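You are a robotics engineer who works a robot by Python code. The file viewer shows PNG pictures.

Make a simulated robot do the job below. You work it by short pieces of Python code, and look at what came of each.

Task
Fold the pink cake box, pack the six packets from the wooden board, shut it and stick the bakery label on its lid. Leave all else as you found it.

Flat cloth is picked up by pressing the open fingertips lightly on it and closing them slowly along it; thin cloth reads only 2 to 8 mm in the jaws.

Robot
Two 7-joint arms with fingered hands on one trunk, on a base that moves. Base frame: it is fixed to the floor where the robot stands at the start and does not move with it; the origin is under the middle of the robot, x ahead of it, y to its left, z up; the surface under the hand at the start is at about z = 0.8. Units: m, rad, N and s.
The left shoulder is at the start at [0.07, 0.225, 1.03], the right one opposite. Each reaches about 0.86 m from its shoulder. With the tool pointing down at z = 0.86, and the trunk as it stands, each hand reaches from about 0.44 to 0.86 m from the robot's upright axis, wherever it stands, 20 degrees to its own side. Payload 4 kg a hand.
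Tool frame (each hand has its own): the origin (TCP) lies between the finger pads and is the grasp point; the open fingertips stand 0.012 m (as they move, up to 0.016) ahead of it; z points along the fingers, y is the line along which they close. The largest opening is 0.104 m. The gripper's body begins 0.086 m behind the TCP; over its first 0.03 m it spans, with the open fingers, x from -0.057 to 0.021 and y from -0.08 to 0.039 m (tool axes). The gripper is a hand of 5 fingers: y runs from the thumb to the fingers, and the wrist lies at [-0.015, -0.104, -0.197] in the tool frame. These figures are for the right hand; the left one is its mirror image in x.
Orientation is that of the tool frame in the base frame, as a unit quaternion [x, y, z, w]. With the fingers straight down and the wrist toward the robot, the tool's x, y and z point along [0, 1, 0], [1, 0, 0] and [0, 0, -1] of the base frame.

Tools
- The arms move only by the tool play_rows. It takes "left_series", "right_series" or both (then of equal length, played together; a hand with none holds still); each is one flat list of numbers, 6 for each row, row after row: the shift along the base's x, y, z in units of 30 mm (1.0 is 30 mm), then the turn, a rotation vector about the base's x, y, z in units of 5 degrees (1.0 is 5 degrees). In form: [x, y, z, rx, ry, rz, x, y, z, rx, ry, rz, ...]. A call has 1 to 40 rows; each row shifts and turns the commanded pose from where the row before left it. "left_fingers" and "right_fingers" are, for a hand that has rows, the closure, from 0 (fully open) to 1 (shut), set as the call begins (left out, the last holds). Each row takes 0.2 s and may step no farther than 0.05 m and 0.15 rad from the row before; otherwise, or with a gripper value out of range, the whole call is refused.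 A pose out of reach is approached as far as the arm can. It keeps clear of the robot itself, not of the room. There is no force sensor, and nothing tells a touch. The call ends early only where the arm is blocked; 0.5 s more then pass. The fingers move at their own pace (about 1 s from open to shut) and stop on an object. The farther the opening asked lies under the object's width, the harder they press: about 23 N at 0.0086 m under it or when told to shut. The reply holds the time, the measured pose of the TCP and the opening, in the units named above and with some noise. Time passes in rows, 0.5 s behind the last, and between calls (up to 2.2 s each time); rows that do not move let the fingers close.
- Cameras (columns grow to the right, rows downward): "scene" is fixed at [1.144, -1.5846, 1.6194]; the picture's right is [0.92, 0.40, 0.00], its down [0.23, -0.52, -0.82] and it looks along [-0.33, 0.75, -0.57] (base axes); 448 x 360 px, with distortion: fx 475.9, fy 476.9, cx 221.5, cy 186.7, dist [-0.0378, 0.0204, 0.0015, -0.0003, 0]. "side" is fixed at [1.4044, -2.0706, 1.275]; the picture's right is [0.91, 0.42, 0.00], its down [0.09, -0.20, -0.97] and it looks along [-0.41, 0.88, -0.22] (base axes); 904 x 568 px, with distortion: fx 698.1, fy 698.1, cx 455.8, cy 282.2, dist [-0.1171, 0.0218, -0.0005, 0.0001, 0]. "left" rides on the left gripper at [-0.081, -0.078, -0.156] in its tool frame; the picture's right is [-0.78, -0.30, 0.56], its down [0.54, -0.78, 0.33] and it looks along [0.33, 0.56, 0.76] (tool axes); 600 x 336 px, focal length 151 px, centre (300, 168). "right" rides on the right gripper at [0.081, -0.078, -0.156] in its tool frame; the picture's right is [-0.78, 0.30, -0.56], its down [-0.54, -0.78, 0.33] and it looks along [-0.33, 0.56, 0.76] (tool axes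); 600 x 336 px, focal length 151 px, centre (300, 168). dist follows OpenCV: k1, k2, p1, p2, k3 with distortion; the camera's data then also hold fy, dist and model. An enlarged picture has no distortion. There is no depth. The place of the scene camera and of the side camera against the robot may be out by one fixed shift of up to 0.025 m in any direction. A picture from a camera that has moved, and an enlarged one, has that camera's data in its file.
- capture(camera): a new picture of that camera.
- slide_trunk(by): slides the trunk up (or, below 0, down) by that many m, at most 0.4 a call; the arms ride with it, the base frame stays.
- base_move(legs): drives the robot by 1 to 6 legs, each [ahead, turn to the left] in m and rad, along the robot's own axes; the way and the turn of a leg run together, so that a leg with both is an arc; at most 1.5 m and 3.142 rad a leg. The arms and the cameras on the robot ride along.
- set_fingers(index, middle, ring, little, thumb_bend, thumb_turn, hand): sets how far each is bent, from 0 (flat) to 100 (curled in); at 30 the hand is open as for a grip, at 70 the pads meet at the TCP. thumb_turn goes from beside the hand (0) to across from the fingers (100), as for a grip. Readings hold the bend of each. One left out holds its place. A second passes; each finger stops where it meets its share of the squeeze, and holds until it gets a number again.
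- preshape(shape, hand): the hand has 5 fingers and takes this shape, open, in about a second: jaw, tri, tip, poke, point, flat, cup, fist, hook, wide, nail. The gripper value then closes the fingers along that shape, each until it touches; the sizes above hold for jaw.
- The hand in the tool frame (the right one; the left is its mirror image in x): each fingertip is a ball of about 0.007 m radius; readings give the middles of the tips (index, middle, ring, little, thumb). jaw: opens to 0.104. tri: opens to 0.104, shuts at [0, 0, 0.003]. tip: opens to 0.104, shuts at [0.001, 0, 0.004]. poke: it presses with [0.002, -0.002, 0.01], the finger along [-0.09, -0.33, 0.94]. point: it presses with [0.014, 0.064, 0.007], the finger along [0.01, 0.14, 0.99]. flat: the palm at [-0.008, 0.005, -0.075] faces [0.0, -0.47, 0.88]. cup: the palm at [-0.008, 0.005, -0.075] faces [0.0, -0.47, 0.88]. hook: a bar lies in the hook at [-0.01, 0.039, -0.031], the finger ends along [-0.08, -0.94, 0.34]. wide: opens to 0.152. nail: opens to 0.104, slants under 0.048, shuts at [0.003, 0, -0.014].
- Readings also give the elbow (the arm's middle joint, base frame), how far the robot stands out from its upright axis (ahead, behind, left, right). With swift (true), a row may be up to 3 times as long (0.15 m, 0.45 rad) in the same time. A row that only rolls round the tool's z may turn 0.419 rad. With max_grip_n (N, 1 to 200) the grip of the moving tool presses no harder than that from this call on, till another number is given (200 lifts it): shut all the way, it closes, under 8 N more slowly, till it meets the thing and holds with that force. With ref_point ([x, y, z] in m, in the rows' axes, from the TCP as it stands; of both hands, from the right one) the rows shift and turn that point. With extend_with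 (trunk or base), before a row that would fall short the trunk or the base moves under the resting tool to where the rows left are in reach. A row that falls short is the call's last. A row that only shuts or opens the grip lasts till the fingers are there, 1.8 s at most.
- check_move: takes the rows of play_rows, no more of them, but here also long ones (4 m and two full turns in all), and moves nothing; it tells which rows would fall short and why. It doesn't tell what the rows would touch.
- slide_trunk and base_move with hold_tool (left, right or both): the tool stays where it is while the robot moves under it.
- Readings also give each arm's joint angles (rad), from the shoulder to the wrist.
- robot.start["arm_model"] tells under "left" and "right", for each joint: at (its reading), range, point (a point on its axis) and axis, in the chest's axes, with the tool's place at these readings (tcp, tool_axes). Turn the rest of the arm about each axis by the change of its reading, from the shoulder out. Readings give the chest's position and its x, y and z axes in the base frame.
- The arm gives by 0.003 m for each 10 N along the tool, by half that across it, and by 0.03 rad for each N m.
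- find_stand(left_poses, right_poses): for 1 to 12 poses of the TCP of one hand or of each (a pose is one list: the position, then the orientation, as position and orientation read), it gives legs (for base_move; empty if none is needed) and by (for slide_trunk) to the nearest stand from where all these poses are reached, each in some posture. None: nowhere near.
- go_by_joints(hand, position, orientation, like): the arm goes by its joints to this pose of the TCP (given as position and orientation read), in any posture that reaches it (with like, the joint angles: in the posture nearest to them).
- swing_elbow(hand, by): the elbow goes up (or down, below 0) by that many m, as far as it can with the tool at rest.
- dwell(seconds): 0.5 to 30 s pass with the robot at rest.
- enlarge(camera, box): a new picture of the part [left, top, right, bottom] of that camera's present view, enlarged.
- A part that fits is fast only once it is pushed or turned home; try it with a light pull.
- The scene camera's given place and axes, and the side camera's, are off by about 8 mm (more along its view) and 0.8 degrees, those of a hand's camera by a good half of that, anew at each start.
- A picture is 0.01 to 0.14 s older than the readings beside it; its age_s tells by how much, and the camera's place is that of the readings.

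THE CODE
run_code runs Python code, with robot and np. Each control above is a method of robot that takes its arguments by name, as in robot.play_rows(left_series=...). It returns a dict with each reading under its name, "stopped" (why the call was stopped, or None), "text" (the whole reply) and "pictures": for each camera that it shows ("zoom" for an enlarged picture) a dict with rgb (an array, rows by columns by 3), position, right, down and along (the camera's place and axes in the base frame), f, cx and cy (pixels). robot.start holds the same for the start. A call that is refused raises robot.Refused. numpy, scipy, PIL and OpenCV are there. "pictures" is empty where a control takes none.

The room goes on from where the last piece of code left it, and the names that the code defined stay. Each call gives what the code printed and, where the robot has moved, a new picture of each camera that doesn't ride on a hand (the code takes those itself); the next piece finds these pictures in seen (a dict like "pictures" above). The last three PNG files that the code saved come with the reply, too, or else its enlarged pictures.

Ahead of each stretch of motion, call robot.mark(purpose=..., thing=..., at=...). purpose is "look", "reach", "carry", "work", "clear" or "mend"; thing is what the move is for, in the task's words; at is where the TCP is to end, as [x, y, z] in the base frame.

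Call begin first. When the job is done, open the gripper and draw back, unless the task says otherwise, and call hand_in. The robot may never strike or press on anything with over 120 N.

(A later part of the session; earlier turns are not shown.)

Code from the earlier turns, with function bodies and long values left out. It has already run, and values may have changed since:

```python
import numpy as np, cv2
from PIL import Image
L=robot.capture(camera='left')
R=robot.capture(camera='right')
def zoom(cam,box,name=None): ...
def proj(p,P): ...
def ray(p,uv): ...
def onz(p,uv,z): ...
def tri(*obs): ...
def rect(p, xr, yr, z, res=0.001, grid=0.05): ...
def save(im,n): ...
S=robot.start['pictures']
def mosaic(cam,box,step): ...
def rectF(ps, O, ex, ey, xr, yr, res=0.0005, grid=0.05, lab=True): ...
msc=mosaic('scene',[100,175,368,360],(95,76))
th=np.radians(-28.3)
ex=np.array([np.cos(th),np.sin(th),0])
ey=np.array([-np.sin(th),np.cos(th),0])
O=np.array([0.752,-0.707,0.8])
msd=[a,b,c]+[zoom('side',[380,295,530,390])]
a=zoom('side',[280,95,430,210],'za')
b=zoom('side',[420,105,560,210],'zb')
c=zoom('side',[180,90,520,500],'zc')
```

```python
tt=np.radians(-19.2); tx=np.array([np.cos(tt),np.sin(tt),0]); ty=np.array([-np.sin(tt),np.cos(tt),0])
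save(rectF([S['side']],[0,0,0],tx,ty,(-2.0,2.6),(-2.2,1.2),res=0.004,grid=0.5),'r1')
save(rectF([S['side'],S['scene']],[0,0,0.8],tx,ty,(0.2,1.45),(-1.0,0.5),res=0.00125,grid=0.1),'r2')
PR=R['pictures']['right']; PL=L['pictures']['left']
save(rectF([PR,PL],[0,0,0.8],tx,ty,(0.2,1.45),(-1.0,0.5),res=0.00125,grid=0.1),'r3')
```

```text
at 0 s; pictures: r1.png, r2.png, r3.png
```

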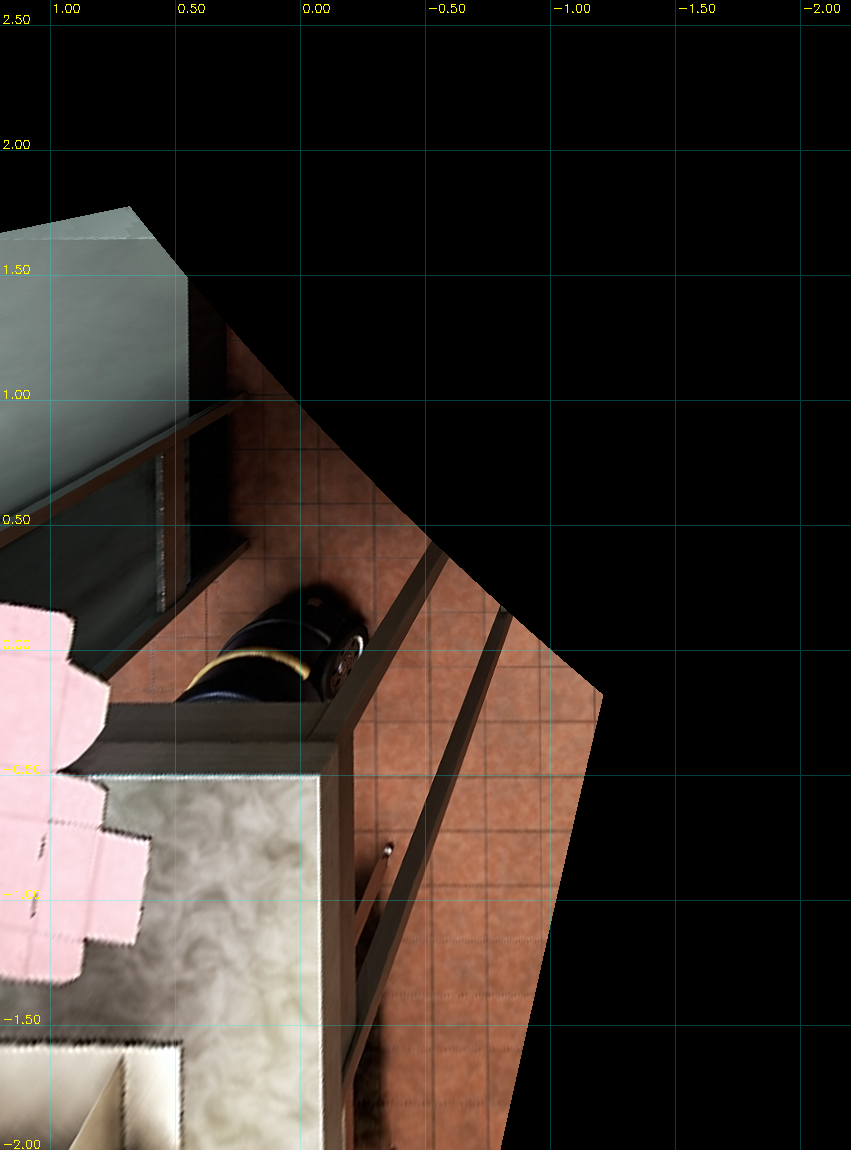

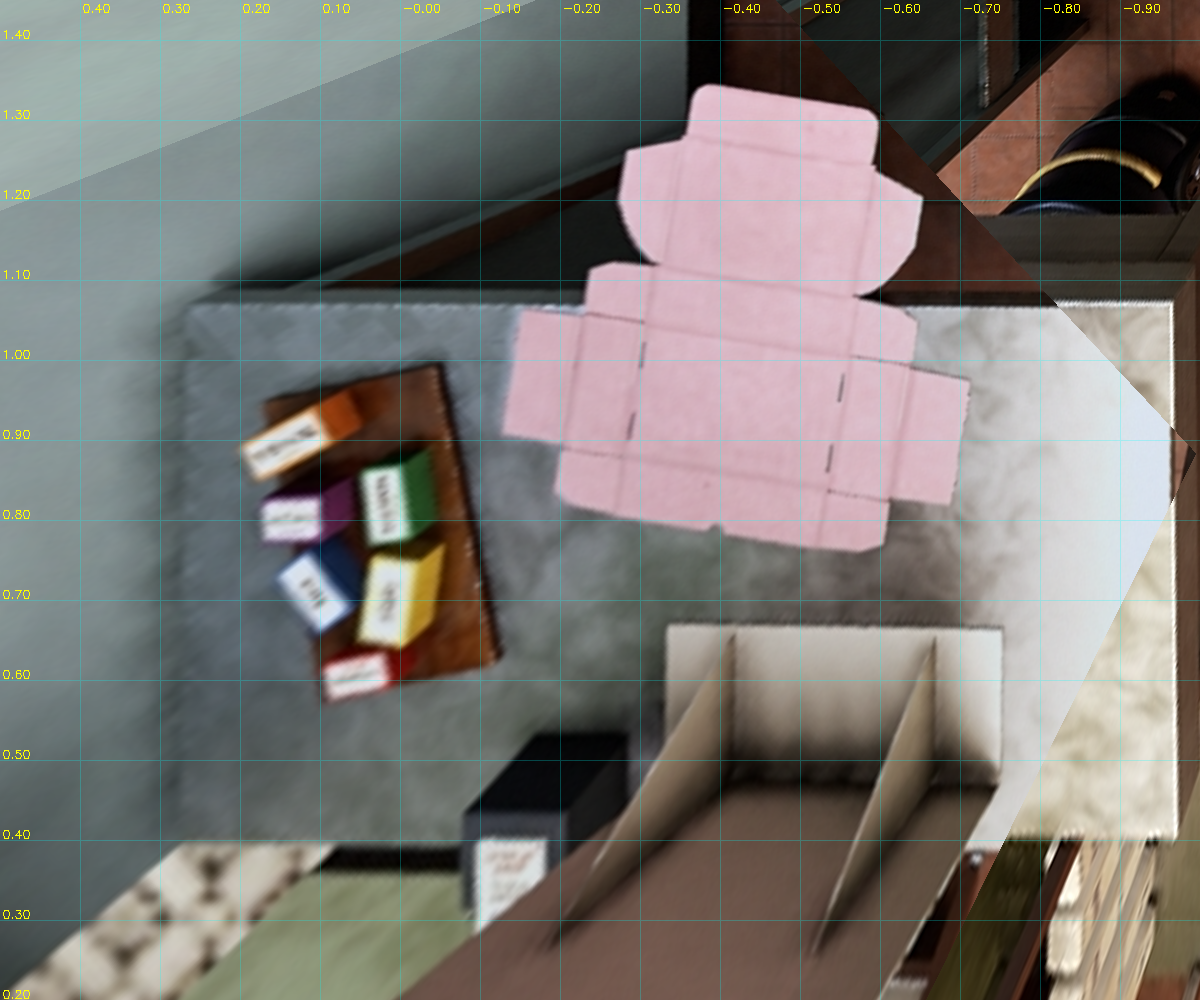

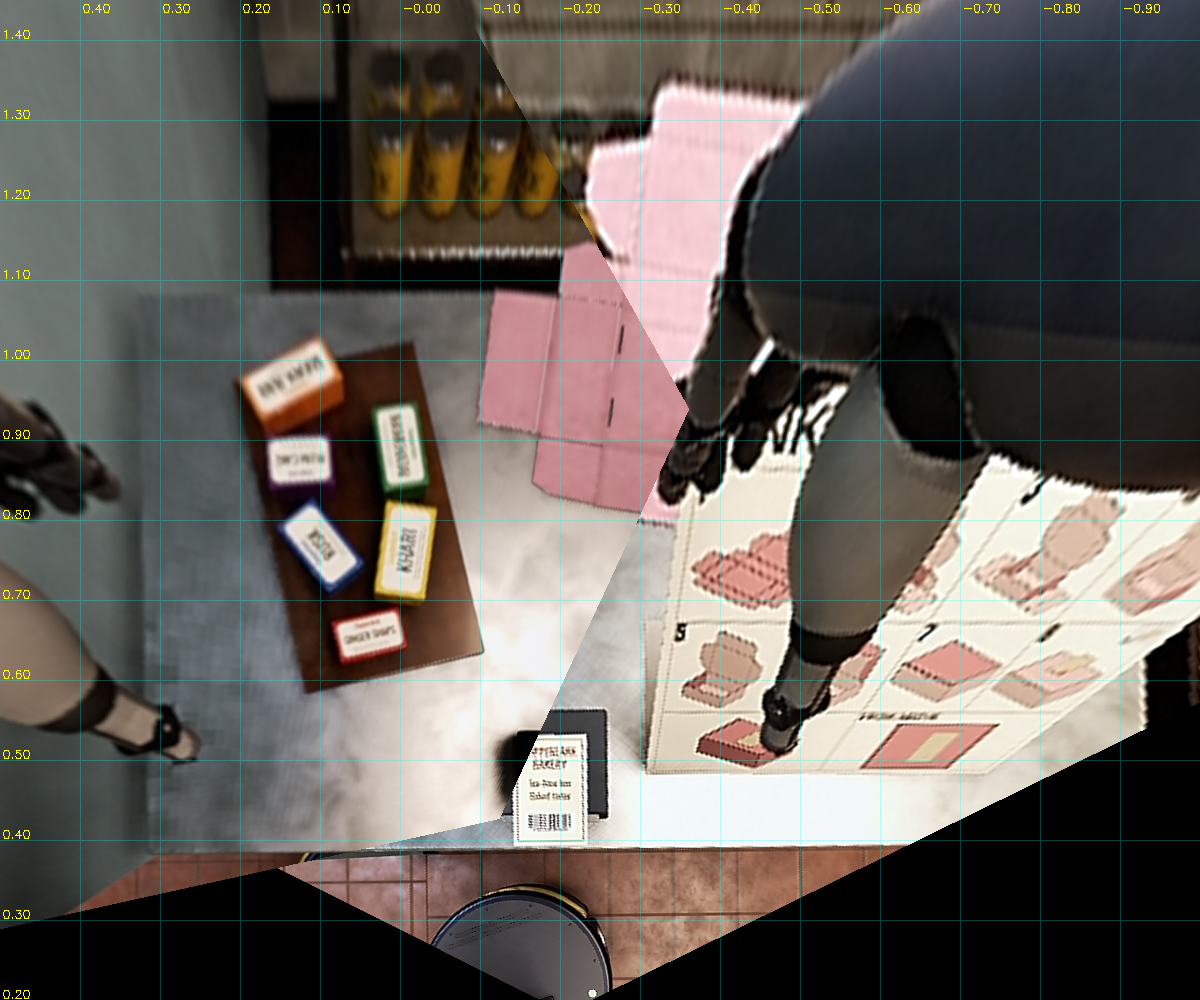

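```python
save(rectF([PR,PL],[0,0,0],tx,ty,(-1.2,3.2),(-2.8,0.8),res=0.004,grid=0.5),'r1')
p=zoom('right',[280,20,520,215]); Image.fromarray(p['rgb']).resize((1200,672),Image.LANCZOS).save('r2.png'); pfar=p
p=zoom('left',[290,0,480,106]); Image.fromarray(p['rgb']).resize((1200,672),Image.LANCZOS).save('r3.png'); pfarL=p
```

```text
at 0 s; pictures: r1.png, r2.png, r3.png
```

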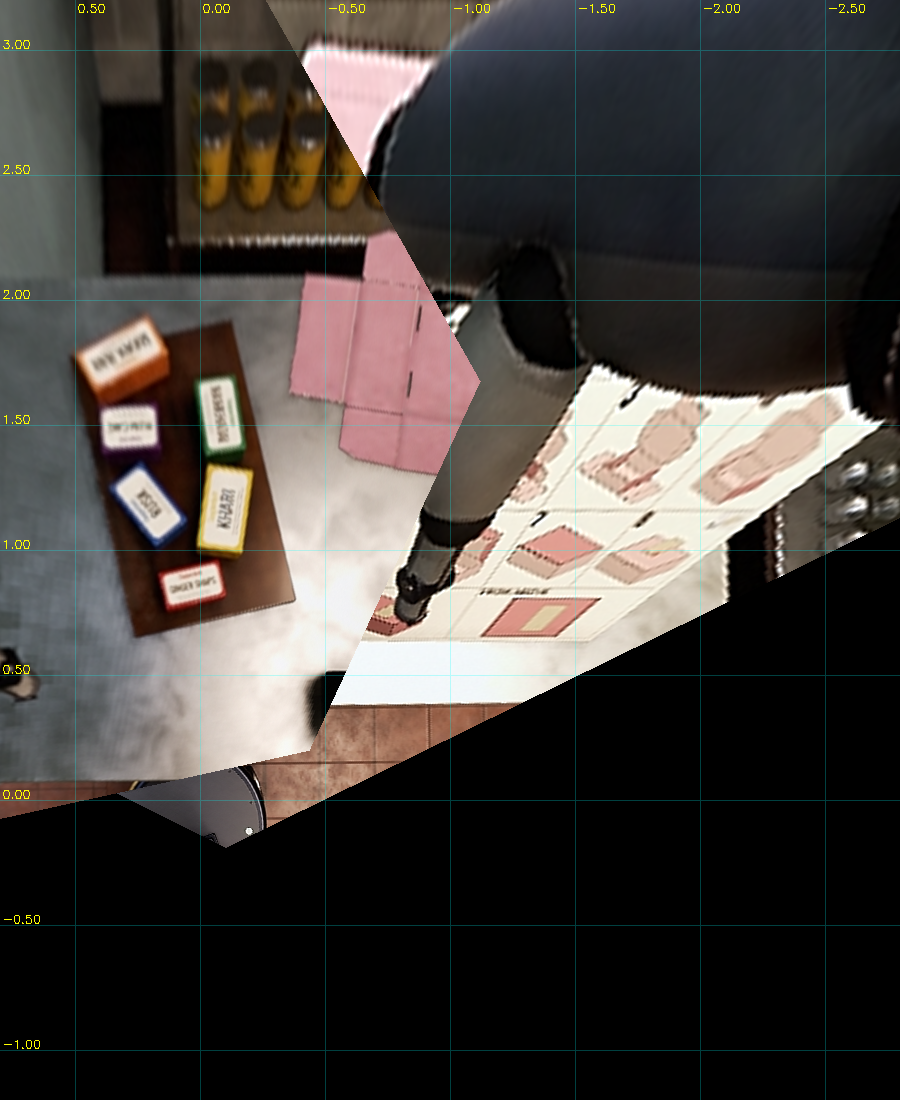

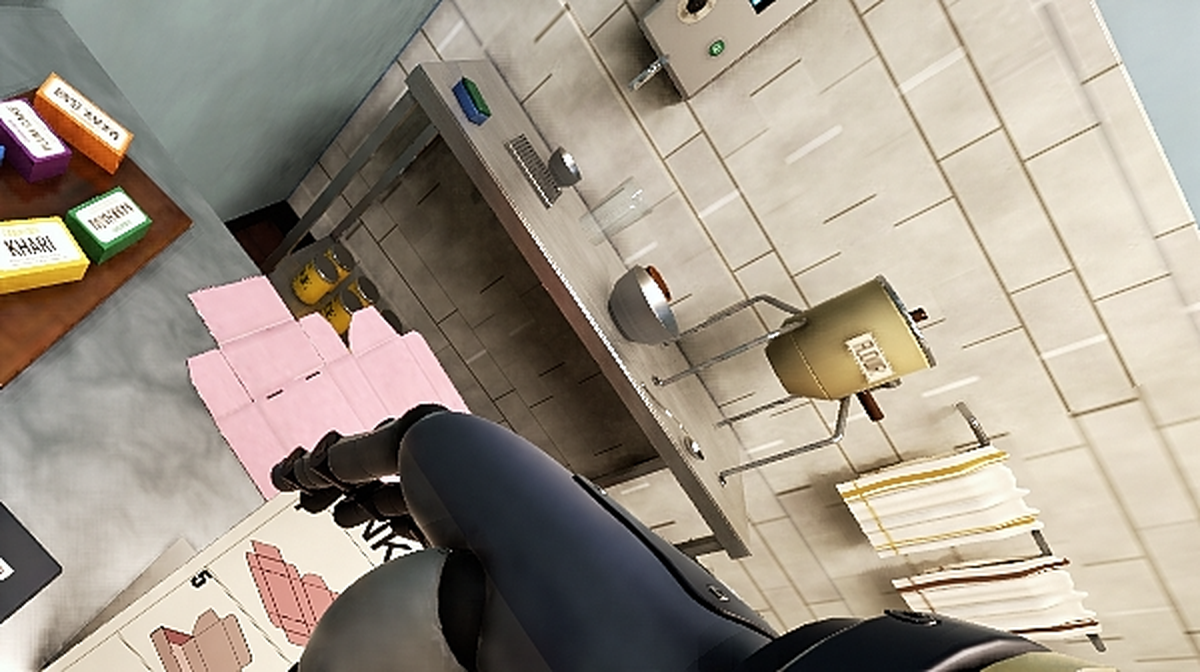

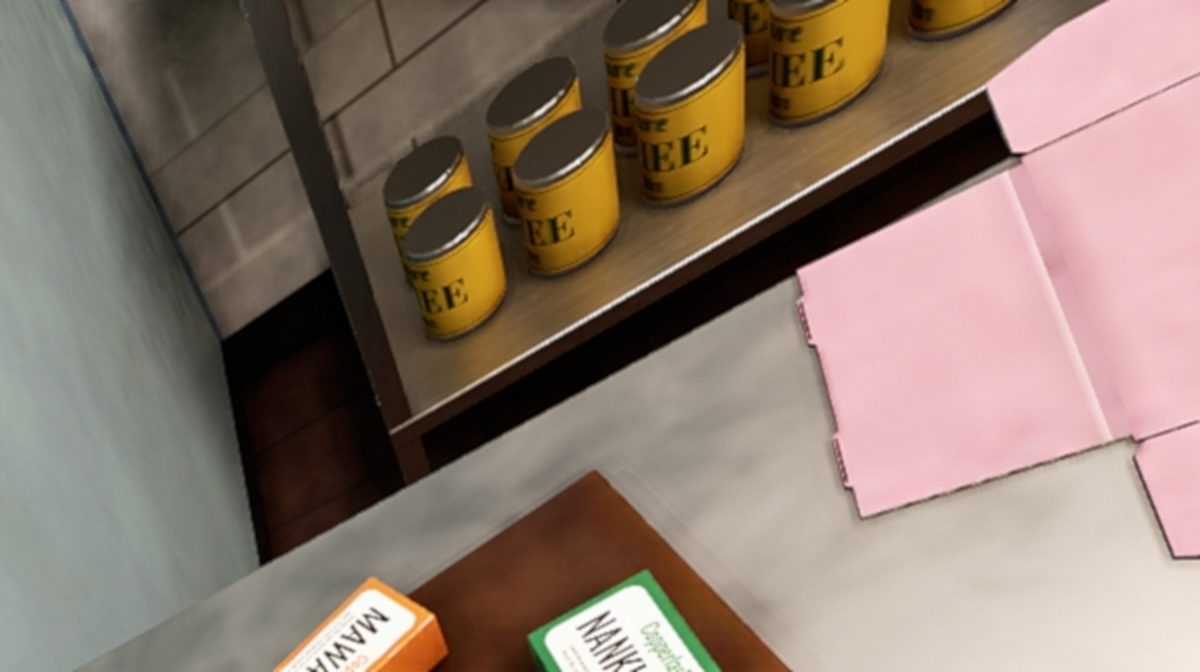

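```python
from scipy.spatial.transform import Rotation as Rot
def pose(r,h): return np.array(r[h+'_position']),Rot.from_quat(r[h+'_orientation']).as_matrix()
def tips(r,h):
    p,Rm=pose(r,h); return p+np.array(r[h+'_fingertips'])@Rm.T
def overlay(p,pts,scale=1,col=(0,255,0),rad=3,im=None):
    if im is None: im=cv2.resize(p['rgb'],None,fx=scale,fy=scale,interpolation=cv2.INTER_CUBIC).copy()
    for q in np.atleast_2d(proj(p,np.array(pts))):
        cv2.circle(im,(int(round(q[0]*scale*16)),int(round(q[1]*scale*16))),rad*16,col,1,cv2.LINE_AA,4)
    return im
st=robot.start
hA,hB=a,b
save(overlay(a,tips(st,'right')),'r1'); save(overlay(b,tips(st,'left')),'r2')
hC=zoom('scene',[60,0,290,100]); save(overlay(hC,np.r_[tips(st,'left'),tips(st,'right')],3),'r3')
print(proj(a,tips(st,'right')),proj(b,tips(st,'left')),proj(hC,np.r_[tips(st,'left'),tips(st,'right')])*3)
print(L.keys())
```

```text
[[562.93099697 483.7791599 ]
 [548.45906582 489.64766669]
 [530.48559212 485.80762369]
 [512.3308921  450.81057767]
 [379.22118056 472.8251769 ]] [[569.09627305 479.56536835]
 [579.14923614 479.84539868]
 [592.9339367  469.10959046]
 [595.83472984 431.67567749]
 [383.51254698 469.54956216]] [[1233.49754127  336.3606422 ]
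 [1242.30667139  330.00218682]
 [1255.2286038   313.63263774]
 [1258.80071895  271.67460555]
 [1051.76065907  305.58857749]
 [ 528.81014851  460.83950346]
 [ 513.31877134  475.789912  ]
 [ 493.24039867  481.23392503]
 [ 470.49115222  452.20158474]
 [ 325.42545487  426.39550939]]
dict_keys(['stopped', 'text', 'taken', 'pictures'])
at 0 s; pictures: r1.png, r2.png, r3.png
```

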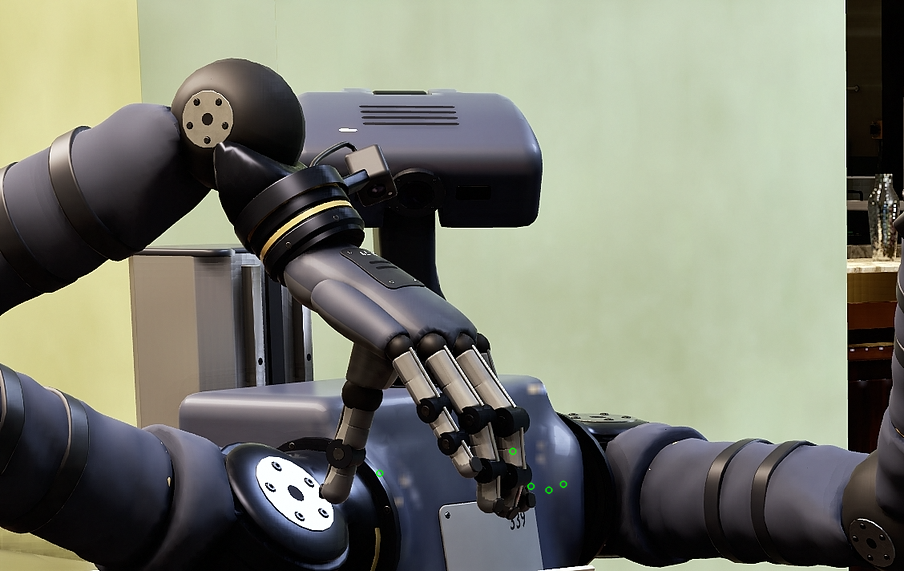

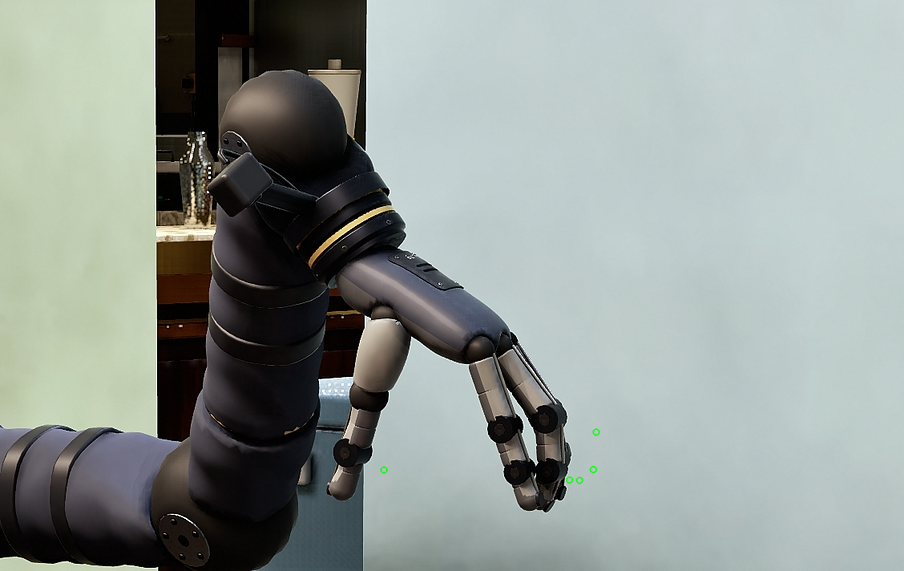

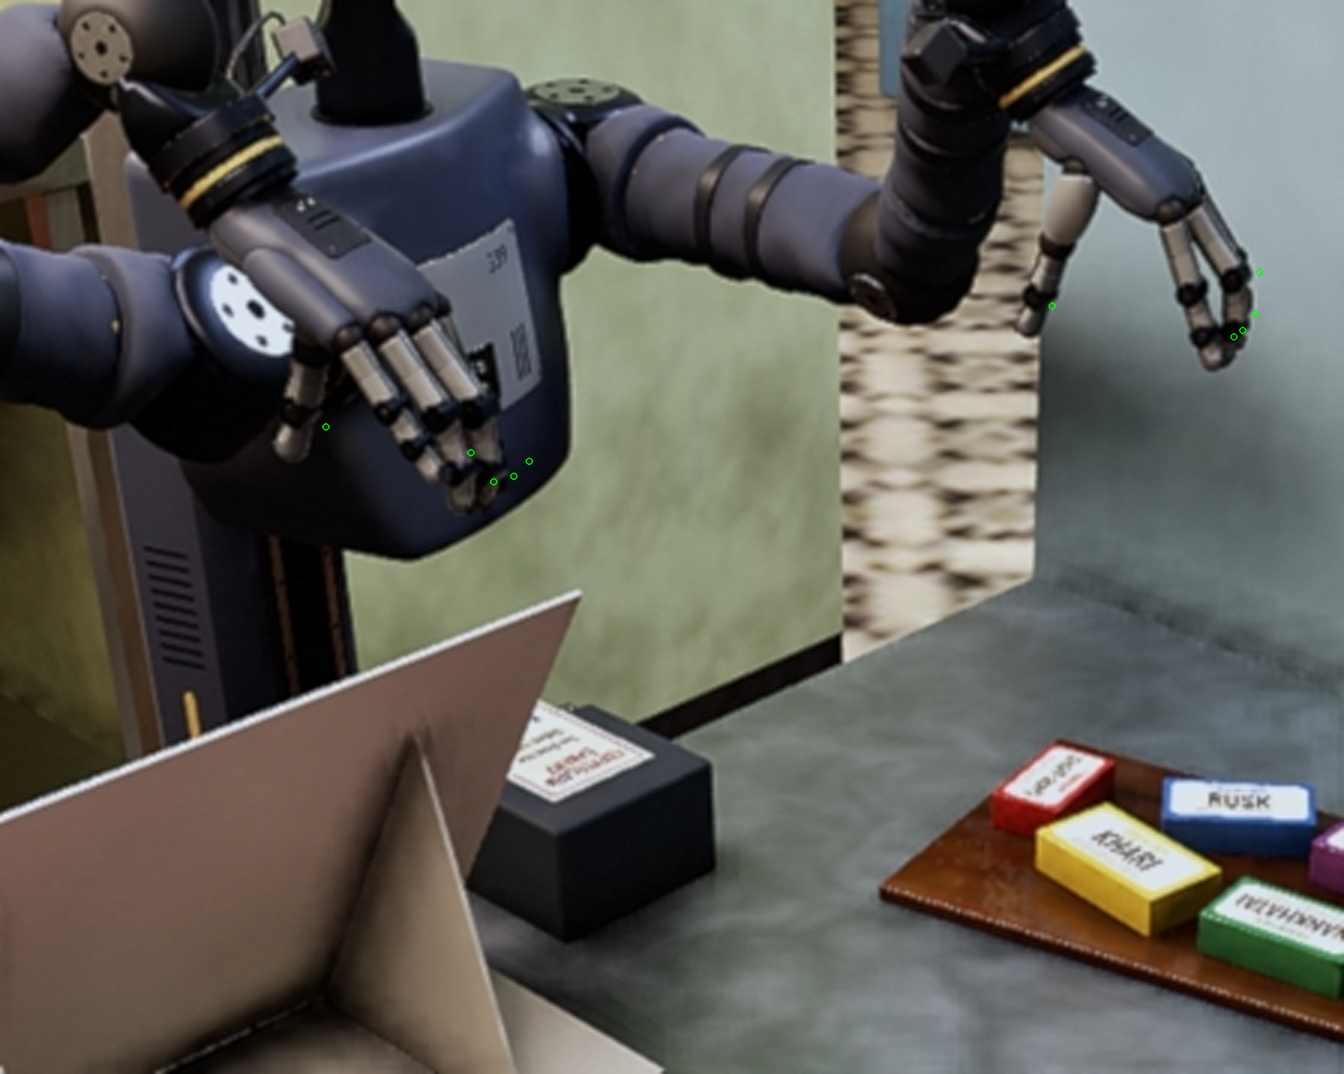

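```python
from scipy.optimize import least_squares
AM=robot.start['arm_model']
def fk(h,q,full=False):
    m=AM[h]; Rm=np.eye(3); t=np.zeros(3); pts=[];axs=[]
    for i in range(7):
        ax=np.array(m['axis'][i]); ax=ax/np.linalg.norm(ax); pt=np.array(m['point'][i])
        pts.append(Rm@pt+t); axs.append(Rm@ax)
        Ri=Rot.from_rotvec(ax*(q[i]-m['at'][i])).as_matrix()
        t=t+Rm@(pt-Ri@pt); Rm=Rm@Ri
    p=Rm@np.array(m['tcp'])+t; Rt=Rm@Rot.from_matrix(np.array(m['tool_axes']).T).as_matrix()
    return (p,Rt,np.array(pts),np.array(axs)) if full else (p,Rt)
for h in ('left','right'):
    p,Rt,pts,axs=fk(h,AM[h]['at'],True); print(h,(pts-p)@Rt, np.linalg.norm(pts[3]-pts[1]),np.linalg.norm(pts[5]-pts[3]))
    print(fk(h,[0,0,0,0,0,0,0],True))
# hand knuckles, triangulated from the two mirror views in the side camera
def toolray(p,uv,r,h,off):
    o,d=ray(p,np.array(uv)+off); P,Rm=pose(r,h); o=(o-P)@Rm; d=d@Rm
    if h=='left': o=o*[-1,1,1]; d=d*[-1,1,1]
    return o,d
offA=np.array([45,-16]); offB=np.array([43,-18.5])
def onx(p,uv,h,off,x):
    o,d=toolray(p,uv,st,h,off); return (o+d*(x-o[0])/d[0]).round(3)
print('index L',[onx(hB,uv,'left',offB,x) for uv,x in (((481,350),0.012),((503,429),0.010),((517,472),0.008),((527,498),0.006))])
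print('thumb L',[onx(hB,uv,'left',offB,x) for uv,x in (((388,318),0.003),((369,397),0.0),((350,452),0.0),((340,488),0.0))])
print('little R',[onx(hA,uv,'right',offA,x) for uv,x in (((399,346),-0.047),((432,410),-0.045),((450,442),-0.044),((466,466),-0.043))])
print('ring R',[onx(hA,uv,'right',offA,x) for uv,x in (((432,346),-0.029),((477,419),-0.029),((487,470),-0.028))])
print('mid R',[onx(hA,uv,'right',offA,x) for uv,x in (((463,343),-0.01),((511,420),-0.01))])
print('wrist L',[onx(hB,uv,'left',offB,x) for uv,x in (((285,125),-0.015),((352,228),-0.015),((380,280),-0.015))])
```

```text
left [[ 0.21492966 -0.53738142  0.03919668]
 [ 0.28492962 -0.53731142  0.03921068]
 [ 0.25773376 -0.44223818  0.04309574]
 [ 0.1848155  -0.22231184  0.03455918]
 [ 0.12987905 -0.17217362 -0.03405682]
 [ 0.01504386 -0.10440476 -0.19728657]
 [ 0.01500198 -0.07130039 -0.15338988]] 0.33055893574368855 0.3106073727392832
(array([ 0.03483666,  0.21003225, -0.86032661]), array([[ 8.66480037e-05,  7.98813401e-01, -6.01578875e-01],
       [ 9.99999990e-01, -1.35040884e-04, -3.52812667e-05],
       [-1.09420892e-04, -6.01578866e-01, -7.98813405e-01]]), array([[ 6.99000000e-02,  1.55200000e-01,  0.00000000e+00],
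       [ 6.99139881e-02,  2.25199997e-01, -1.34235539e-05],
       [ 6.99282559e-02,  2.25175696e-01, -9.89761903e-02],
       [ 9.00444728e-02,  2.25162064e-01, -3.29958609e-01],
       [ 7.00480532e-02,  2.25157932e-01, -4.29156155e-01],
       [ 7.01027938e-02,  2.25075986e-01, -6.39925413e-01],
       [ 7.01583644e-02,  2.25049266e-01, -6.94905557e-01]]), array([[ 0.00000000e+00, -9.99999980e-01,  1.99999996e-04],
       [ 9.99999984e-01,  1.95294861e-07,  1.76506974e-04],
       [-2.54182595e-04,  1.99080690e-04,  9.99999948e-01],
       [-4.53278139e-05, -9.99999957e-01,  2.91016830e-04],
       [-2.36424799e-04,  3.11597934e-04,  9.99999924e-01],
       [-2.99810532e-05, -9.99999980e-01,  1.96970634e-04],
       [-2.65189686e-04,  1.70918822e-04,  9.99999950e-01]]))
right [[ 0.30608267 -0.29484854  0.06677429]
 [ 0.23608271 -0.29490455  0.06671829]
 [ 0.14943653 -0.32617749  0.03065208]
 [-0.05464286 -0.38235027 -0.06410562]
 [-0.05367389 -0.29405443 -0.11361367]
 [-0.01505871 -0.10443186 -0.1972017 ]
 [-0.01502031 -0.07132742 -0.15330496]] 0.33057980882080507 0.31067685784428806
(array([ 0.03464948, -0.20997703, -0.86024738]), array([[-1.83889210e-04,  7.98685246e-01, -6.01748987e-01],
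       [ 9.99999983e-01,  1.26916795e-04, -1.37137971e-04],
       [-3.31580214e-05, -6.01749002e-01, -7.98685256e-01]]), array([[ 6.99000000e-02, -1.54800000e-01,  1.00000000e-04],
       [ 6.98908281e-02, -2.24799999e-01,  1.03422822e-04],
       [ 6.99155209e-02, -2.24869027e-01, -9.88224314e-02],
       [ 8.99037573e-02, -2.24944884e-01, -3.29870618e-01],
       [ 6.98985933e-02, -2.24959842e-01, -4.29107371e-01],
       [ 6.99028621e-02, -2.25017860e-01, -6.39903023e-01],
       [ 6.99351844e-02, -2.24985364e-01, -6.94883273e-01]]), array([[ 0.00000000e+00, -9.99999980e-01,  1.99999996e-04],
       [-9.99999978e-01, -6.89782142e-05, -1.99221313e-04],
       [ 1.98899884e-04, -1.24092556e-04, -9.99999973e-01],
       [ 3.09946056e-05, -9.99999992e-01,  1.25938653e-04],
       [ 1.46921905e-04, -7.37274138e-05, -9.99999986e-01],
       [ 1.66061657e-04, -9.99999985e-01,  5.56425500e-05],
       [ 1.31952382e-04, -5.35407358e-05, -9.99999990e-01]]))
index L [array([ 0.012,  0.032, -0.08 ]), array([ 0.01 ,  0.045, -0.036]), array([ 0.008,  0.053, -0.012]), array([0.006, 0.059, 0.002])]
thumb L [array([ 0.003, -0.029, -0.096]), array([ 0.   , -0.041, -0.051]), array([ 0.   , -0.053, -0.019]), array([ 0.   , -0.059,  0.002])]
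little R [array([-0.047,  0.018, -0.083]), array([-0.045,  0.037, -0.049]), array([-0.044,  0.047, -0.032]), array([-0.043,  0.056, -0.02 ])]
ring R [array([-0.029,  0.028, -0.082]), array([-0.029,  0.055, -0.044]), array([-0.028,  0.06 , -0.016])]
mid R [array([-0.01 ,  0.036, -0.083]), array([-0.01 ,  0.065, -0.042])]
wrist L [array([-0.015, -0.101, -0.204]), array([-0.015, -0.059, -0.146]), array([-0.015, -0.041, -0.117])]
at 0 s; pictures: none, as the robot has not moved
```

```python
def RT(y,z):
    z=np.array(z,float); z/=np.linalg.norm(z); y=np.array(y,float); y=y-z*(y@z); y/=np.linalg.norm(y)
    return np.stack([np.cross(y,z),y,z],1)
def Rv(ax,deg): ax=np.array(ax,float); return Rot.from_rotvec(ax/np.linalg.norm(ax)*np.radians(deg)).as_matrix()
def ik(h,p,Rm,q0,it=60,center=0.0):
    rg=np.array(AM[h]['range']); q=np.array(q0,float); mid=rg.mean(1); hw=(rg[:,1]-rg[:,0])/2
    for k in range(it):
        pp,RR,pts,axs=fk(h,q,True)
        e=np.r_[p-pp,0.3*Rot.from_matrix(Rm@RR.T).as_rotvec()]
        J=np.r_[np.cross(axs,pp-pts).T,0.3*axs.T]
        Ji=J.T@np.linalg.inv(J@J.T+1e-4*np.eye(6))
        dq=Ji@e
        if center and k<it-10:
            s=(q-mid)/hw; dq+=(np.eye(7)-Ji@J)@(-center*s**3)
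        n=np.abs(dq).max()
        if n>0.3: dq*=0.3/n
        q=np.clip(q+dq,rg[:,0]+0.02,rg[:,1]-0.02)
        if not center and np.linalg.norm(e)<1e-4: break
    pp,RR,pts,axs=fk(h,q,True)
    return q,np.linalg.norm(p-pp)+0.3*np.linalg.norm(Rot.from_matrix(Rm@RR.T).as_rotvec()),pts
def iks(h,p,Rm,n=25):
    rg=np.array(AM[h]['range']); out=[]
    rng=np.random.default_rng(0)
    for i in range(n):
        q,e,pts=ik(h,p,Rm,rng.uniform(rg[:,0],rg[:,1]),center=0.3)
        if e<2e-3: out.append((q,pts))
    return out
np.set_printoptions(precision=3,suppress=True,linewidth=170)
zc=1.23
# right hand twist; robot frame a,l,z
for q,pts in iks('right',np.array([0.64,0,0.79-zc]),Rv([0,0,1],-9)@RT([0,1,0],[0,0,-1]),10): print(q,pts[3]+[0,0,zc])
print()
q=np.array([0.7,1.0,0,1.0,1.5,-1.0,0]) 
for s in np.linspace(0,1,10):
    q,e,pts=ik('right',np.array([0.64-0.125*s,0,0.79-zc]),Rv([0,0,1],-9-171*s)@RT([0,1,0],[0,0,-1]),q,center=0.2); print(round(s,2),q,round(e,4),pts[3]+[0,0,zc],pts[5]+[0,0,zc])
print()
for q,pts in iks('left',np.array([0.35,0.13,0.78-zc]),Rv([0,0,1],-9)@RT([1,0,0],[0,-1,0.15]),10): print(q,pts[3]+[0,0,zc])
```

```text
[ 0.95  -0.317  0.514  0.506  0.054 -1.301 -1.519] [ 0.338 -0.131  1.06 ]
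[ 1.088  0.041 -1.244  0.505 -1.433  0.984  1.906] [ 0.366 -0.219  1.082]
[ 0.948 -0.077 -0.495  0.506  0.982 -1.174 -1.284] [ 0.347 -0.19   1.053]
[ 0.999 -0.012 -0.828  0.505  1.298 -1.093 -1.244] [ 0.355 -0.206  1.063]

0.0 [ 0.996 -0.015 -0.809  0.505  1.281 -1.098 -1.245] 0.0 [ 0.354 -0.206  1.062] [ 0.638 -0.106  0.987]
0.11 [ 0.877  0.165 -0.975  0.947  1.127 -0.923 -0.61 ] 0.0 [ 0.33  -0.263  1.029] [ 0.59  -0.099  0.987]
0.22 [ 0.823  0.243 -1.064  1.186  0.79  -0.875  0.027] 0.0 [ 0.315 -0.287  1.017] [ 0.546 -0.082  0.987]
0.33 [ 0.772  0.245 -1.093  1.325  0.444 -0.996  0.569] 0.0 [ 0.303 -0.288  1.004] [ 0.509 -0.056  0.987]
0.44 [ 0.716  0.19  -1.08   1.383  0.19  -1.208  0.954] 0.0 [ 0.292 -0.27   0.989] [ 0.482 -0.024  0.987]
0.56 [ 0.653  0.089 -1.023  1.373 -0.011 -1.432  1.219] 0.0 [ 0.279 -0.237  0.974] [0.466 0.011 0.987]
0.67 [ 0.587 -0.048 -0.916  1.304 -0.211 -1.624  1.414] 0.0 [ 0.262 -0.193  0.963] [0.461 0.044 0.987]
0.78 [ 0.547 -0.194 -0.786  1.191 -0.395 -1.77   1.603] 0.0 [ 0.249 -0.148  0.963] [0.467 0.073 0.987]
0.89 [ 0.558 -0.315 -0.664  1.051 -0.503 -1.889  1.833] 0.0 [ 0.247 -0.111  0.975] [0.481 0.094 0.987]
1.0 [ 0.614 -0.381 -0.567  0.902 -0.494 -1.987  2.117] 0.0078 [ 0.258 -0.092  0.993] [0.502 0.1   0.985]

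[ 0.522  0.786 -1.792  1.222 -2.42  -1.185 -1.437] [0.189 0.445 1.014]
[ 0.522  0.786 -1.792  1.222 -2.42  -1.185 -1.437] [0.189 0.445 1.014]
[-0.201  0.153  0.142  1.222  2.021 -1.389 -0.469] [0.024 0.278 0.907]
at 0 s; pictures: none, as the robot has not moved
```

```python
def lim(h,q):
    rg=np.array(AM[h]['range']); return np.minimum(q-rg[:,0],rg[:,1]-q).min()
for zc,ax,ly in ((1.15,1.52,0),(1.23,1.52,0),(1.23,1.52,-0.05),(1.3,1.5,-0.03)):
    print(zc,ax,ly)
    q=np.array([0.9,0.3,-0.8,0.8,1.2,-1.0,-1.2])
    for s in np.linspace(0,1,7):
        yaw=-9-171*s; cx=np.interp(s,[0,0.47,1],[0.96,1.03,1.045]); lean=np.interp(s,[0,0.47,1],[0,25,25])
        Rb=Rv([0,0,1],yaw)   # columns: front(-u), -v, up
        p=np.array([ax-cx,ly,0.785-zc])+Rb@np.array([0.03,0,0])
        q,e,pts=ik('right',p,Rb@Rv([0,1,0],lean)@RT([0,1,0],[0,0,-1]),q,center=0.2); print('  ',round(s,2),q,round(e,4),round(lim('right',q),2),pts[3]+[0,0,zc],pts[5]+[0,0,zc])
    for q,pts in iks('left',np.array([ax-1.03-0.095,ly+0.21,0.78-zc]),Rv([0,0,1],-35)@RT([0,1,0],[1,0,0.15]),8): print('  L',q,pts[3]+[0,0,zc])
```

```text
1.15 1.52 0
   0.0 [ 0.97   0.278 -1.024  1.164  1.35  -1.148 -0.794] 0.0 0.68 [ 0.341 -0.299  0.977] [ 0.588 -0.11   0.982]
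   0.17 [ 0.881  0.437 -1.057  1.469  1.138 -1.022 -0.072] 0.0 0.84 [ 0.312 -0.349  0.963] [ 0.531 -0.129  0.978]
   0.33 [ 0.728  0.555 -1.033  1.769  0.765 -1.003  0.687] 0.0 0.74 [ 0.27  -0.384  0.941] [ 0.457 -0.138  0.968]
   0.5 [ 0.421  0.489 -0.867  2.014  0.252 -1.218  1.247] 0.0 0.5 [ 0.204 -0.367  0.883] [ 0.375 -0.118  0.957]
   0.67 [ 0.122  0.098 -0.702  2.051 -0.366 -1.519  1.373] 0.0 0.46 [ 0.125 -0.244  0.825] [ 0.328 -0.05   0.957]
   0.83 [ 0.017 -0.225 -0.698  1.899 -0.882 -1.679  1.635] 0.0 0.18 [ 0.091 -0.139  0.832] [0.318 0.031 0.957]
   1.0 [ 0.136 -0.381 -0.716  1.613 -1.046 -1.98   2.07 ] 0.0079 0.02 [ 0.126 -0.09   0.854] [0.348 0.102 0.954]
  L [2.943 2.348 2.18  1.806 1.456 1.188 0.731] [0.033 0.449 0.909]
  L [-0.568  0.353 -0.284  1.806  0.848  0.665  1.017] [-0.081  0.334  0.877]
  L [-0.28   0.748 -0.841  1.807 -1.748 -1.11  -2.399] [0.013 0.439 0.904]
1.23 1.52 0
   0.0 [ 0.86   0.188 -0.964  0.963  1.296 -1.067 -0.983] 0.0 0.59 [ 0.325 -0.27   1.025] [ 0.588 -0.11   0.982]
   0.17 [ 0.741  0.354 -0.997  1.295  1.082 -0.926 -0.243] 0.0 0.76 [ 0.291 -0.323  1.005] [ 0.531 -0.129  0.978]
   0.33 [ 0.564  0.471 -0.968  1.596  0.687 -0.871  0.538] 0.0 0.87 [ 0.241 -0.36   0.982] [ 0.457 -0.138  0.968]
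   0.5 [ 0.261  0.413 -0.809  1.827  0.142 -1.005  1.151] 0.0 0.69 [ 0.163 -0.344  0.936] [ 0.375 -0.118  0.957]
   0.67 [ 0.048  0.13  -0.712  1.863 -0.414 -1.278  1.483] 0.0 0.53 [ 0.101 -0.255  0.902] [ 0.328 -0.05   0.957]
   0.83 [-0.013 -0.151 -0.701  1.716 -0.839 -1.517  1.831] 0.0 0.25 [ 0.081 -0.162  0.906] [0.318 0.031 0.957]
   1.0 [ 0.073 -0.381 -0.652  1.428 -1.029 -1.785  2.237] 0.0007 0.02 [ 0.108 -0.091  0.93 ] [0.348 0.104 0.957]
  L [-0.408  0.367 -0.439  1.45   0.812  0.89   1.151] [-0.037  0.336  0.937]
  L [-0.144  0.636 -0.997  1.45  -1.816 -1.221 -2.198] [0.041 0.408 0.956]
1.23 1.52 -0.05
   0.0 [ 0.832  0.287 -0.92   1.021  1.333 -1.106 -1.04 ] 0.0 0.69 [ 0.315 -0.303  1.023] [ 0.588 -0.16   0.982]
   0.17 [ 0.703  0.447 -0.932  1.332  1.15  -0.949 -0.34 ] 0.0 0.85 [ 0.276 -0.353  1.006] [ 0.531 -0.179  0.978]
   0.33 [ 0.524  0.575 -0.904  1.626  0.792 -0.844  0.431] 0.0 0.89 [ 0.223 -0.391  0.989] [ 0.457 -0.188  0.968]
   0.5 [ 0.22   0.531 -0.739  1.867  0.242 -0.944  1.097] 0.0 0.65 [ 0.148 -0.38   0.949] [ 0.375 -0.168  0.957]
   0.67 [ 0.003  0.232 -0.623  1.938 -0.324 -1.234  1.434] 0.0 0.58 [ 0.087 -0.289  0.906] [ 0.328 -0.1    0.957]
   0.83 [-0.064 -0.071 -0.615  1.829 -0.783 -1.474  1.757] 0.0 0.33 [ 0.065 -0.19   0.901] [ 0.318 -0.019  0.957]
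   1.0 [ 0.007 -0.314 -0.58   1.579 -1.035 -1.734  2.134] 0.0 0.09 [ 0.089 -0.113  0.92 ] [0.348 0.054 0.957]
  L [-0.372  0.308 -0.536  1.442  0.863  0.922  1.028] [-0.029  0.316  0.928]
  L [-0.134  0.532 -1.012  1.443 -1.832 -1.215 -2.289] [0.041 0.378 0.938]
1.3 1.5 -0.03
   0.0 [ 0.74   0.189 -0.893  0.872  1.282 -1.004 -1.158] 0.0 0.59 [ 0.3   -0.272  1.067] [ 0.568 -0.14   0.982]
   0.17 [ 0.597  0.352 -0.917  1.201  1.087 -0.841 -0.433] 0.0 0.75 [ 0.257 -0.324  1.046] [ 0.511 -0.159  0.978]
   0.33 [ 0.409  0.47  -0.893  1.487  0.693 -0.724  0.368] 0.0 0.87 [ 0.201 -0.36   1.029] [ 0.437 -0.168  0.968]
   0.5 [ 0.114  0.419 -0.737  1.701  0.101 -0.784  1.079] 0.0 0.81 [ 0.12  -0.347  0.997] [ 0.355 -0.148  0.957]
   0.67 [-0.063  0.183 -0.664  1.748 -0.464 -1.05   1.555] 0.0 0.58 [ 0.065 -0.273  0.973] [ 0.308 -0.08   0.957]
   0.83 [-0.096 -0.067 -0.665  1.623 -0.839 -1.345  1.959] 0.0 0.33 [ 0.054 -0.19   0.972] [0.298 0.001 0.957]
   1.0 [-0.007 -0.304 -0.614  1.359 -1.006 -1.635  2.353] 0.0 0.1 [ 0.084 -0.115  0.989] [0.328 0.074 0.957]
  L [-0.283  0.249 -0.548  1.069  0.727  1.104  1.263] [-0.003  0.296  0.986]
  L [-0.055  0.441 -1.14   1.07  -1.852 -1.363 -2.051] [0.062 0.35  0.994]
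at 0 s; pictures: none, as the robot has not moved
```

```python
for zc,ax,ly,off in ((1.2,1.50,0,30),(1.2,1.50,0,45),(1.25,1.50,0,35)):
    print(zc,ax,ly,off)
    q=np.array([0.9,0.3,-0.8,0.8,1.2,-1.0,-1.2])
    for s in np.linspace(0,1,7):
        yaw=-9-171*s; cx=np.interp(s,[0,0.47,1],[0.96,1.03,1.045]); lean=np.interp(s,[0,0.47,1],[0,12,12])
        Rb=Rv([0,0,1],yaw)   # columns: front(-u), -v, up
        p=np.array([ax-cx,ly,0.785-zc])+Rb@np.array([0.012,0,0])
        q,e,pts=ik('right',p,Rb@Rv([0,0,1],off)@Rv([0,1,0],lean)@RT([0,1,0],[0,0,-1]),q,center=0.2); print('  ',round(s,2),q,round(e,4),round(lim('right',q),2),pts[3]+[0,0,zc],pts[5]+[0,0,zc])
```

```text
1.2 1.5 0 30
   0.0 [ 0.959  0.164 -1.046  0.924  1.499 -1.353 -1.411] 0.0 0.57 [ 0.344 -0.262  1.02 ] [ 0.603 -0.094  0.982]
   0.17 [ 0.83   0.352 -1.055  1.317  1.34  -1.113 -0.748] 0.0 0.75 [ 0.31  -0.322  0.994] [ 0.54  -0.115  0.981]
   0.33 [ 0.709  0.481 -1.071  1.628  0.984 -0.968 -0.003] 0.0 0.88 [ 0.273 -0.362  0.978] [ 0.47  -0.121  0.978]
   0.5 [ 0.545  0.504 -1.039  1.86   0.484 -1.061  0.725] 0.0 0.65 [ 0.233 -0.369  0.951] [ 0.398 -0.107  0.975]
   0.67 [ 0.341  0.325 -0.931  1.937  0.005 -1.378  1.132] 0.0 0.58 [ 0.188 -0.315  0.905] [ 0.351 -0.06   0.975]
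   0.83 [ 0.116 -0.017 -0.761  1.87  -0.505 -1.592  1.282] 0.0 0.38 [ 0.122 -0.206  0.874] [0.331 0.001 0.975]
   1.0 [ 0.076 -0.274 -0.691  1.686 -0.852 -1.761  1.591] 0.0 0.13 [ 0.109 -0.123  0.888] [0.343 0.063 0.975]
1.2 1.5 0 45
   0.0 [ 1.026  0.054 -1.056  0.704  1.518 -1.505 -1.712] 0.0 0.46 [ 0.358 -0.225  1.037] [ 0.625 -0.078  0.982]
   0.17 [ 0.887  0.283 -1.064  1.164  1.466 -1.25  -1.064] 0.0 0.68 [ 0.326 -0.3    1.005] [ 0.568 -0.107  0.981]
   0.33 [ 0.756  0.444 -1.063  1.511  1.221 -1.033 -0.387] 0.0 0.85 [ 0.287 -0.351  0.985] [ 0.499 -0.124  0.978]
   0.5 [ 0.616  0.531 -1.062  1.785  0.763 -0.969  0.378] 0.0 0.73 [ 0.247 -0.377  0.966] [ 0.425 -0.122  0.975]
   0.67 [ 0.447  0.443 -1.003  1.928  0.238 -1.212  0.971] 0.0 0.58 [ 0.212 -0.351  0.93 ] [ 0.367 -0.086  0.975]
   0.83 [ 0.206  0.159 -0.841  1.929 -0.253 -1.508  1.198] 0.0 0.5 [ 0.15  -0.263  0.882] [ 0.333 -0.03   0.975]
   1.0 [ 0.07  -0.158 -0.73   1.795 -0.708 -1.667  1.413] 0.0 0.24 [ 0.107 -0.16   0.878] [0.33  0.034 0.975]
1.25 1.5 0 35
   0.0 [ 0.933  0.041 -0.981  0.654  1.432 -1.369 -1.661] 0.0 0.44 [ 0.342 -0.222  1.062] [ 0.611 -0.089  0.982]
   0.17 [ 0.775  0.269 -1.015  1.133  1.348 -1.118 -0.982] 0.0 0.67 [ 0.303 -0.296  1.027] [ 0.55  -0.113  0.981]
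   0.33 [ 0.635  0.416 -1.031  1.469  1.042 -0.921 -0.254] 0.0 0.82 [ 0.261 -0.343  1.008] [ 0.479 -0.123  0.978]
   0.5 [ 0.467  0.466 -1.006  1.716  0.524 -0.924  0.523] 0.0 0.8 [ 0.216 -0.358  0.985] [ 0.407 -0.113  0.975]
   0.67 [ 0.284  0.332 -0.921  1.814  0.007 -1.18   1.047] 0.0 0.7 [ 0.17  -0.318  0.949] [ 0.356 -0.069  0.975]
   0.83 [ 0.112  0.064 -0.799  1.77  -0.438 -1.428  1.33 ] 0.0 0.47 [ 0.121 -0.232  0.924] [ 0.331 -0.009  0.975]
   1.0 [ 0.067 -0.192 -0.719  1.603 -0.766 -1.631  1.652] 0.0 0.21 [ 0.106 -0.149  0.93 ] [0.337 0.054 0.975]
at 0 s; pictures: none, as the robot has not moved
```

```python
from scipy.spatial.transform import Slerp
cmd={}; last=robot.start; LOG=[]
def sync(r=None,hs=('left','right')):
    r=r or last
    for h in hs: cmd[h]=pose(r,h)
sync()
def took(r):
    global last; last=r
    if r.get('stopped'): print('STOPPED:',r['stopped'])
    return r
def lerp(A,B,s):
    rv=Rot.from_matrix(B[1]@A[1].T).as_rotvec()
    return (A[0]+(B[0]-A[0])*s, Rot.from_rotvec(rv*s).as_matrix()@A[1])
def ang(Ra,Rb): return np.linalg.norm(Rot.from_matrix(Ra@Rb.T).as_rotvec())
def interp(ps,v=0.035,w=0.11,n=None,ease=True):
    ps=[(np.array(p,float),np.array(R_)) for p,R_ in ps]
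    d=[max(np.linalg.norm(b[0]-a[0])/v,ang(a[1],b[1])/w,1e-6) for a,b in zip(ps[:-1],ps[1:])]
    T=np.r_[0,np.cumsum(d)]
    if n is None: n=max(1,int(np.ceil(T[-1]))+(1 if ease and T[-1]>2 else 0))
    wt=np.ones(n)
    if ease and n>3: wt[0]=wt[-1]=0.5
    ts=np.cumsum(wt)/wt.sum()*T[-1]; out=[]
    for t in ts:
        i=min(np.searchsorted(T,t,side='right')-1,len(d)-1); out.append(lerp(ps[i],ps[i+1],min(1,(t-T[i])/d[i])))
    return out
def bez(ps,n=24):
    out=[]
    for s in np.linspace(0,1,n+1):
        q=[(np.array(p,float),R_) for p,R_ in ps]
        while len(q)>1: q=[lerp(a,b,s) for a,b in zip(q[:-1],q[1:])]
        out.append(q[0])
    return out
def torows(start,ps):
    rows=[];p0,R0=start
    for p,R_ in ps:
        rows+=list((p-p0)/0.03)+list(np.degrees(Rot.from_matrix(R_@R0.T).as_rotvec())/5); p0,R0=p,R_
    return [round(float(x),5) for x in rows]
def state(hs=('left','right')):
    for h in hs:
        p,R_=pose(last,h); print(h,'pos',p,'err mm',((p-cmd[h][0])*1000).round(1),'rot',np.degrees(Rot.from_matrix(R_@cmd[h][1].T).as_rotvec()).round(1),'w',last[h+'_gripper_width'],'q',np.array(last[h+'_joint angles']).round(2),'elb',np.array(last[h+'_elbow']))
def play(left=None,right=None,lf=None,rf=None,check=False,**kw):
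    P={'left':left,'right':right}; F={'left':lf,'right':rf}
    hs=[h for h in P if P[h]]; n=max(len(P[h]) for h in hs)
    for h in hs: P[h]=list(P[h])+[P[h][-1]]*(n-len(P[h]))
    if check:
        idx=np.unique(np.linspace(0,n-1,min(n,40)).round().astype(int))
        r=robot.check_move(**{h+'_series':torows(cmd[h],[P[h][i] for i in idx]) for h in hs}); print(n,'rows:',r['text'][:900]); return r
    k=int(np.ceil(n/40)); m=int(np.ceil(n/k))
    for i in range(0,n,m):
        a={}
        for h in hs:
            a[h+'_series']=torows(cmd[h],P[h][i:i+m])
            if F[h] is not None and i==0: a[h+'_fingers']=F[h]
        r=took(robot.play_rows(**a,**kw))
        if r.get('stopped'):
            sync(r,hs); break
        for h in hs: cmd[h]=P[h][i:i+m][-1]
    state(hs); return r
def both(pl,pr,v=0.035,w=0.11):
    n=max(len(interp(pl,v,w)),len(interp(pr,v,w))); return interp(pl,v,w,n),interp(pr,v,w,n)
def rframe(r=None):
    r=r or last; ax=np.array(r['chest axes']); hd=np.arctan2(ax[0,1],ax[0,0]); c=np.array(r['chest position'])
    return np.array([c[0],c[1],0]),Rv([0,0,1],np.degrees(hd))
def inR(p,R_):
    o,Q=rframe(); return (o+Q@np.array(p,float),Q@R_)
def tab(p): return np.array([p[0]*tx[0]+p[1]*tx[1],p[0]*ty[0]+p[1]*ty[1]])
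def untab(x,y,z=0): return x*tx+y*ty+np.array([0,0,z])
robot.mark(purpose='reach',thing='pink cake box',at=[0.78,-0.68,1.05])
took(robot.slide_trunk(by=0.19))
r=took(robot.base_move(legs=[[0,np.radians(-112)]])); sync(); print(r['text'])
pr=[cmd['right'],inR([0.45,-0.13,1.10],Rv([0,0,1],26)@RT([0,1,0],[0,0,-1]))]
pl=[cmd['left'],inR([0.44,0.27,1.02],Rv([0,0,1],-35)@RT([0,1,0],[1,0,0.0]))]
A_,B_=both(pl,pr); play(A_,B_,check=True)
```

```text
t: 8.3
left_position: [-0.2999, -0.5323, 1.2584]
left_orientation: [0.979, -0.205, 0.001, 0.0]
left_gripper_width: 0.1038
left_shape: jaw
left_bend: [30.0, 30.0, 30.0, 30.0, 30.0, 97.0]
left_fingertips: [[-0.0062, 0.0584, 0.0026], [0.011, 0.0582, 0.0043], [0.0283, 0.0602, -0.0004], [0.0434, 0.0561, -0.0205], [0.0005, -0.0589, 0.0022]]
left_joint angles: [1.529, -0.279, -0.513, 1.127, 0.253, -2.009, 0.646]
left_elbow: [-0.0392, -0.3997, 1.2243]
right_position: [-0.5697, -0.1484, 1.2865]
right_orientation: [0.979, -0.205, 0.001, -0.001]
right_gripper_width: 0.1038
right_shape: jaw
right_bend: [30.0, 30.0, 30.0, 30.0, 30.0, 97.0]
right_fingertips: [[0.0056, 0.0583, 0.0028], [-0.0108, 0.0589, 0.0045], [-0.0285, 0.0584, 0.0008], [-0.0432, 0.0567, -0.0193], [0.0003, -0.0592, 0.0009]]
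right_joint angles: [0.716, 2.07, -0.173, 1.876, 2.03, -1.347, 0.192]
right_elbow: [-0.4679, 0.2239, 1.3524]
trunk travel left (down, up): [-0.715, 0.225]
robot x, y, heading: [-0.0002, 0.0034, -1.987]
stands out: [0.684, 0.27, 0.308, 0.588]
chest position: [-0.0009, -0.0011, 1.2213]
chest axes: [[-0.4029, -0.9152, -0.0001], [0.9152, -0.4029, 0.0003], [-0.0003, 0.0, 1.0]]
20 rows: left hand would fall short: row 13, 14, 15, 16, 17, 18, 19 (row 13: joint 4 at its end (1 is at the shoulder); short by 0.011 m and 0.035 rad; another posture of the arm reaches the last pose; with extend_with the robot looks for a place from which the rows are in reach)
left fingertips at the last pose, as now bent (base frame): [[0.096, -0.564, 1.027], [0.096, -0.566, 1.01], [0.1, -0.564, 0.993], [0.115, -0.552, 0.978], [0.037, -0.464, 1.021]]
right fingertips at the last pose, as now bent (base frame): [[-0.243, -0.353, 1.097], [-0.241, -0.37, 1.096], [-0.241, -0.387, 1.1], [-0.242, -0.402, 1.119], [-0.36, -0.363, 1.098]]
at 8 s; pictures: scene, side
```

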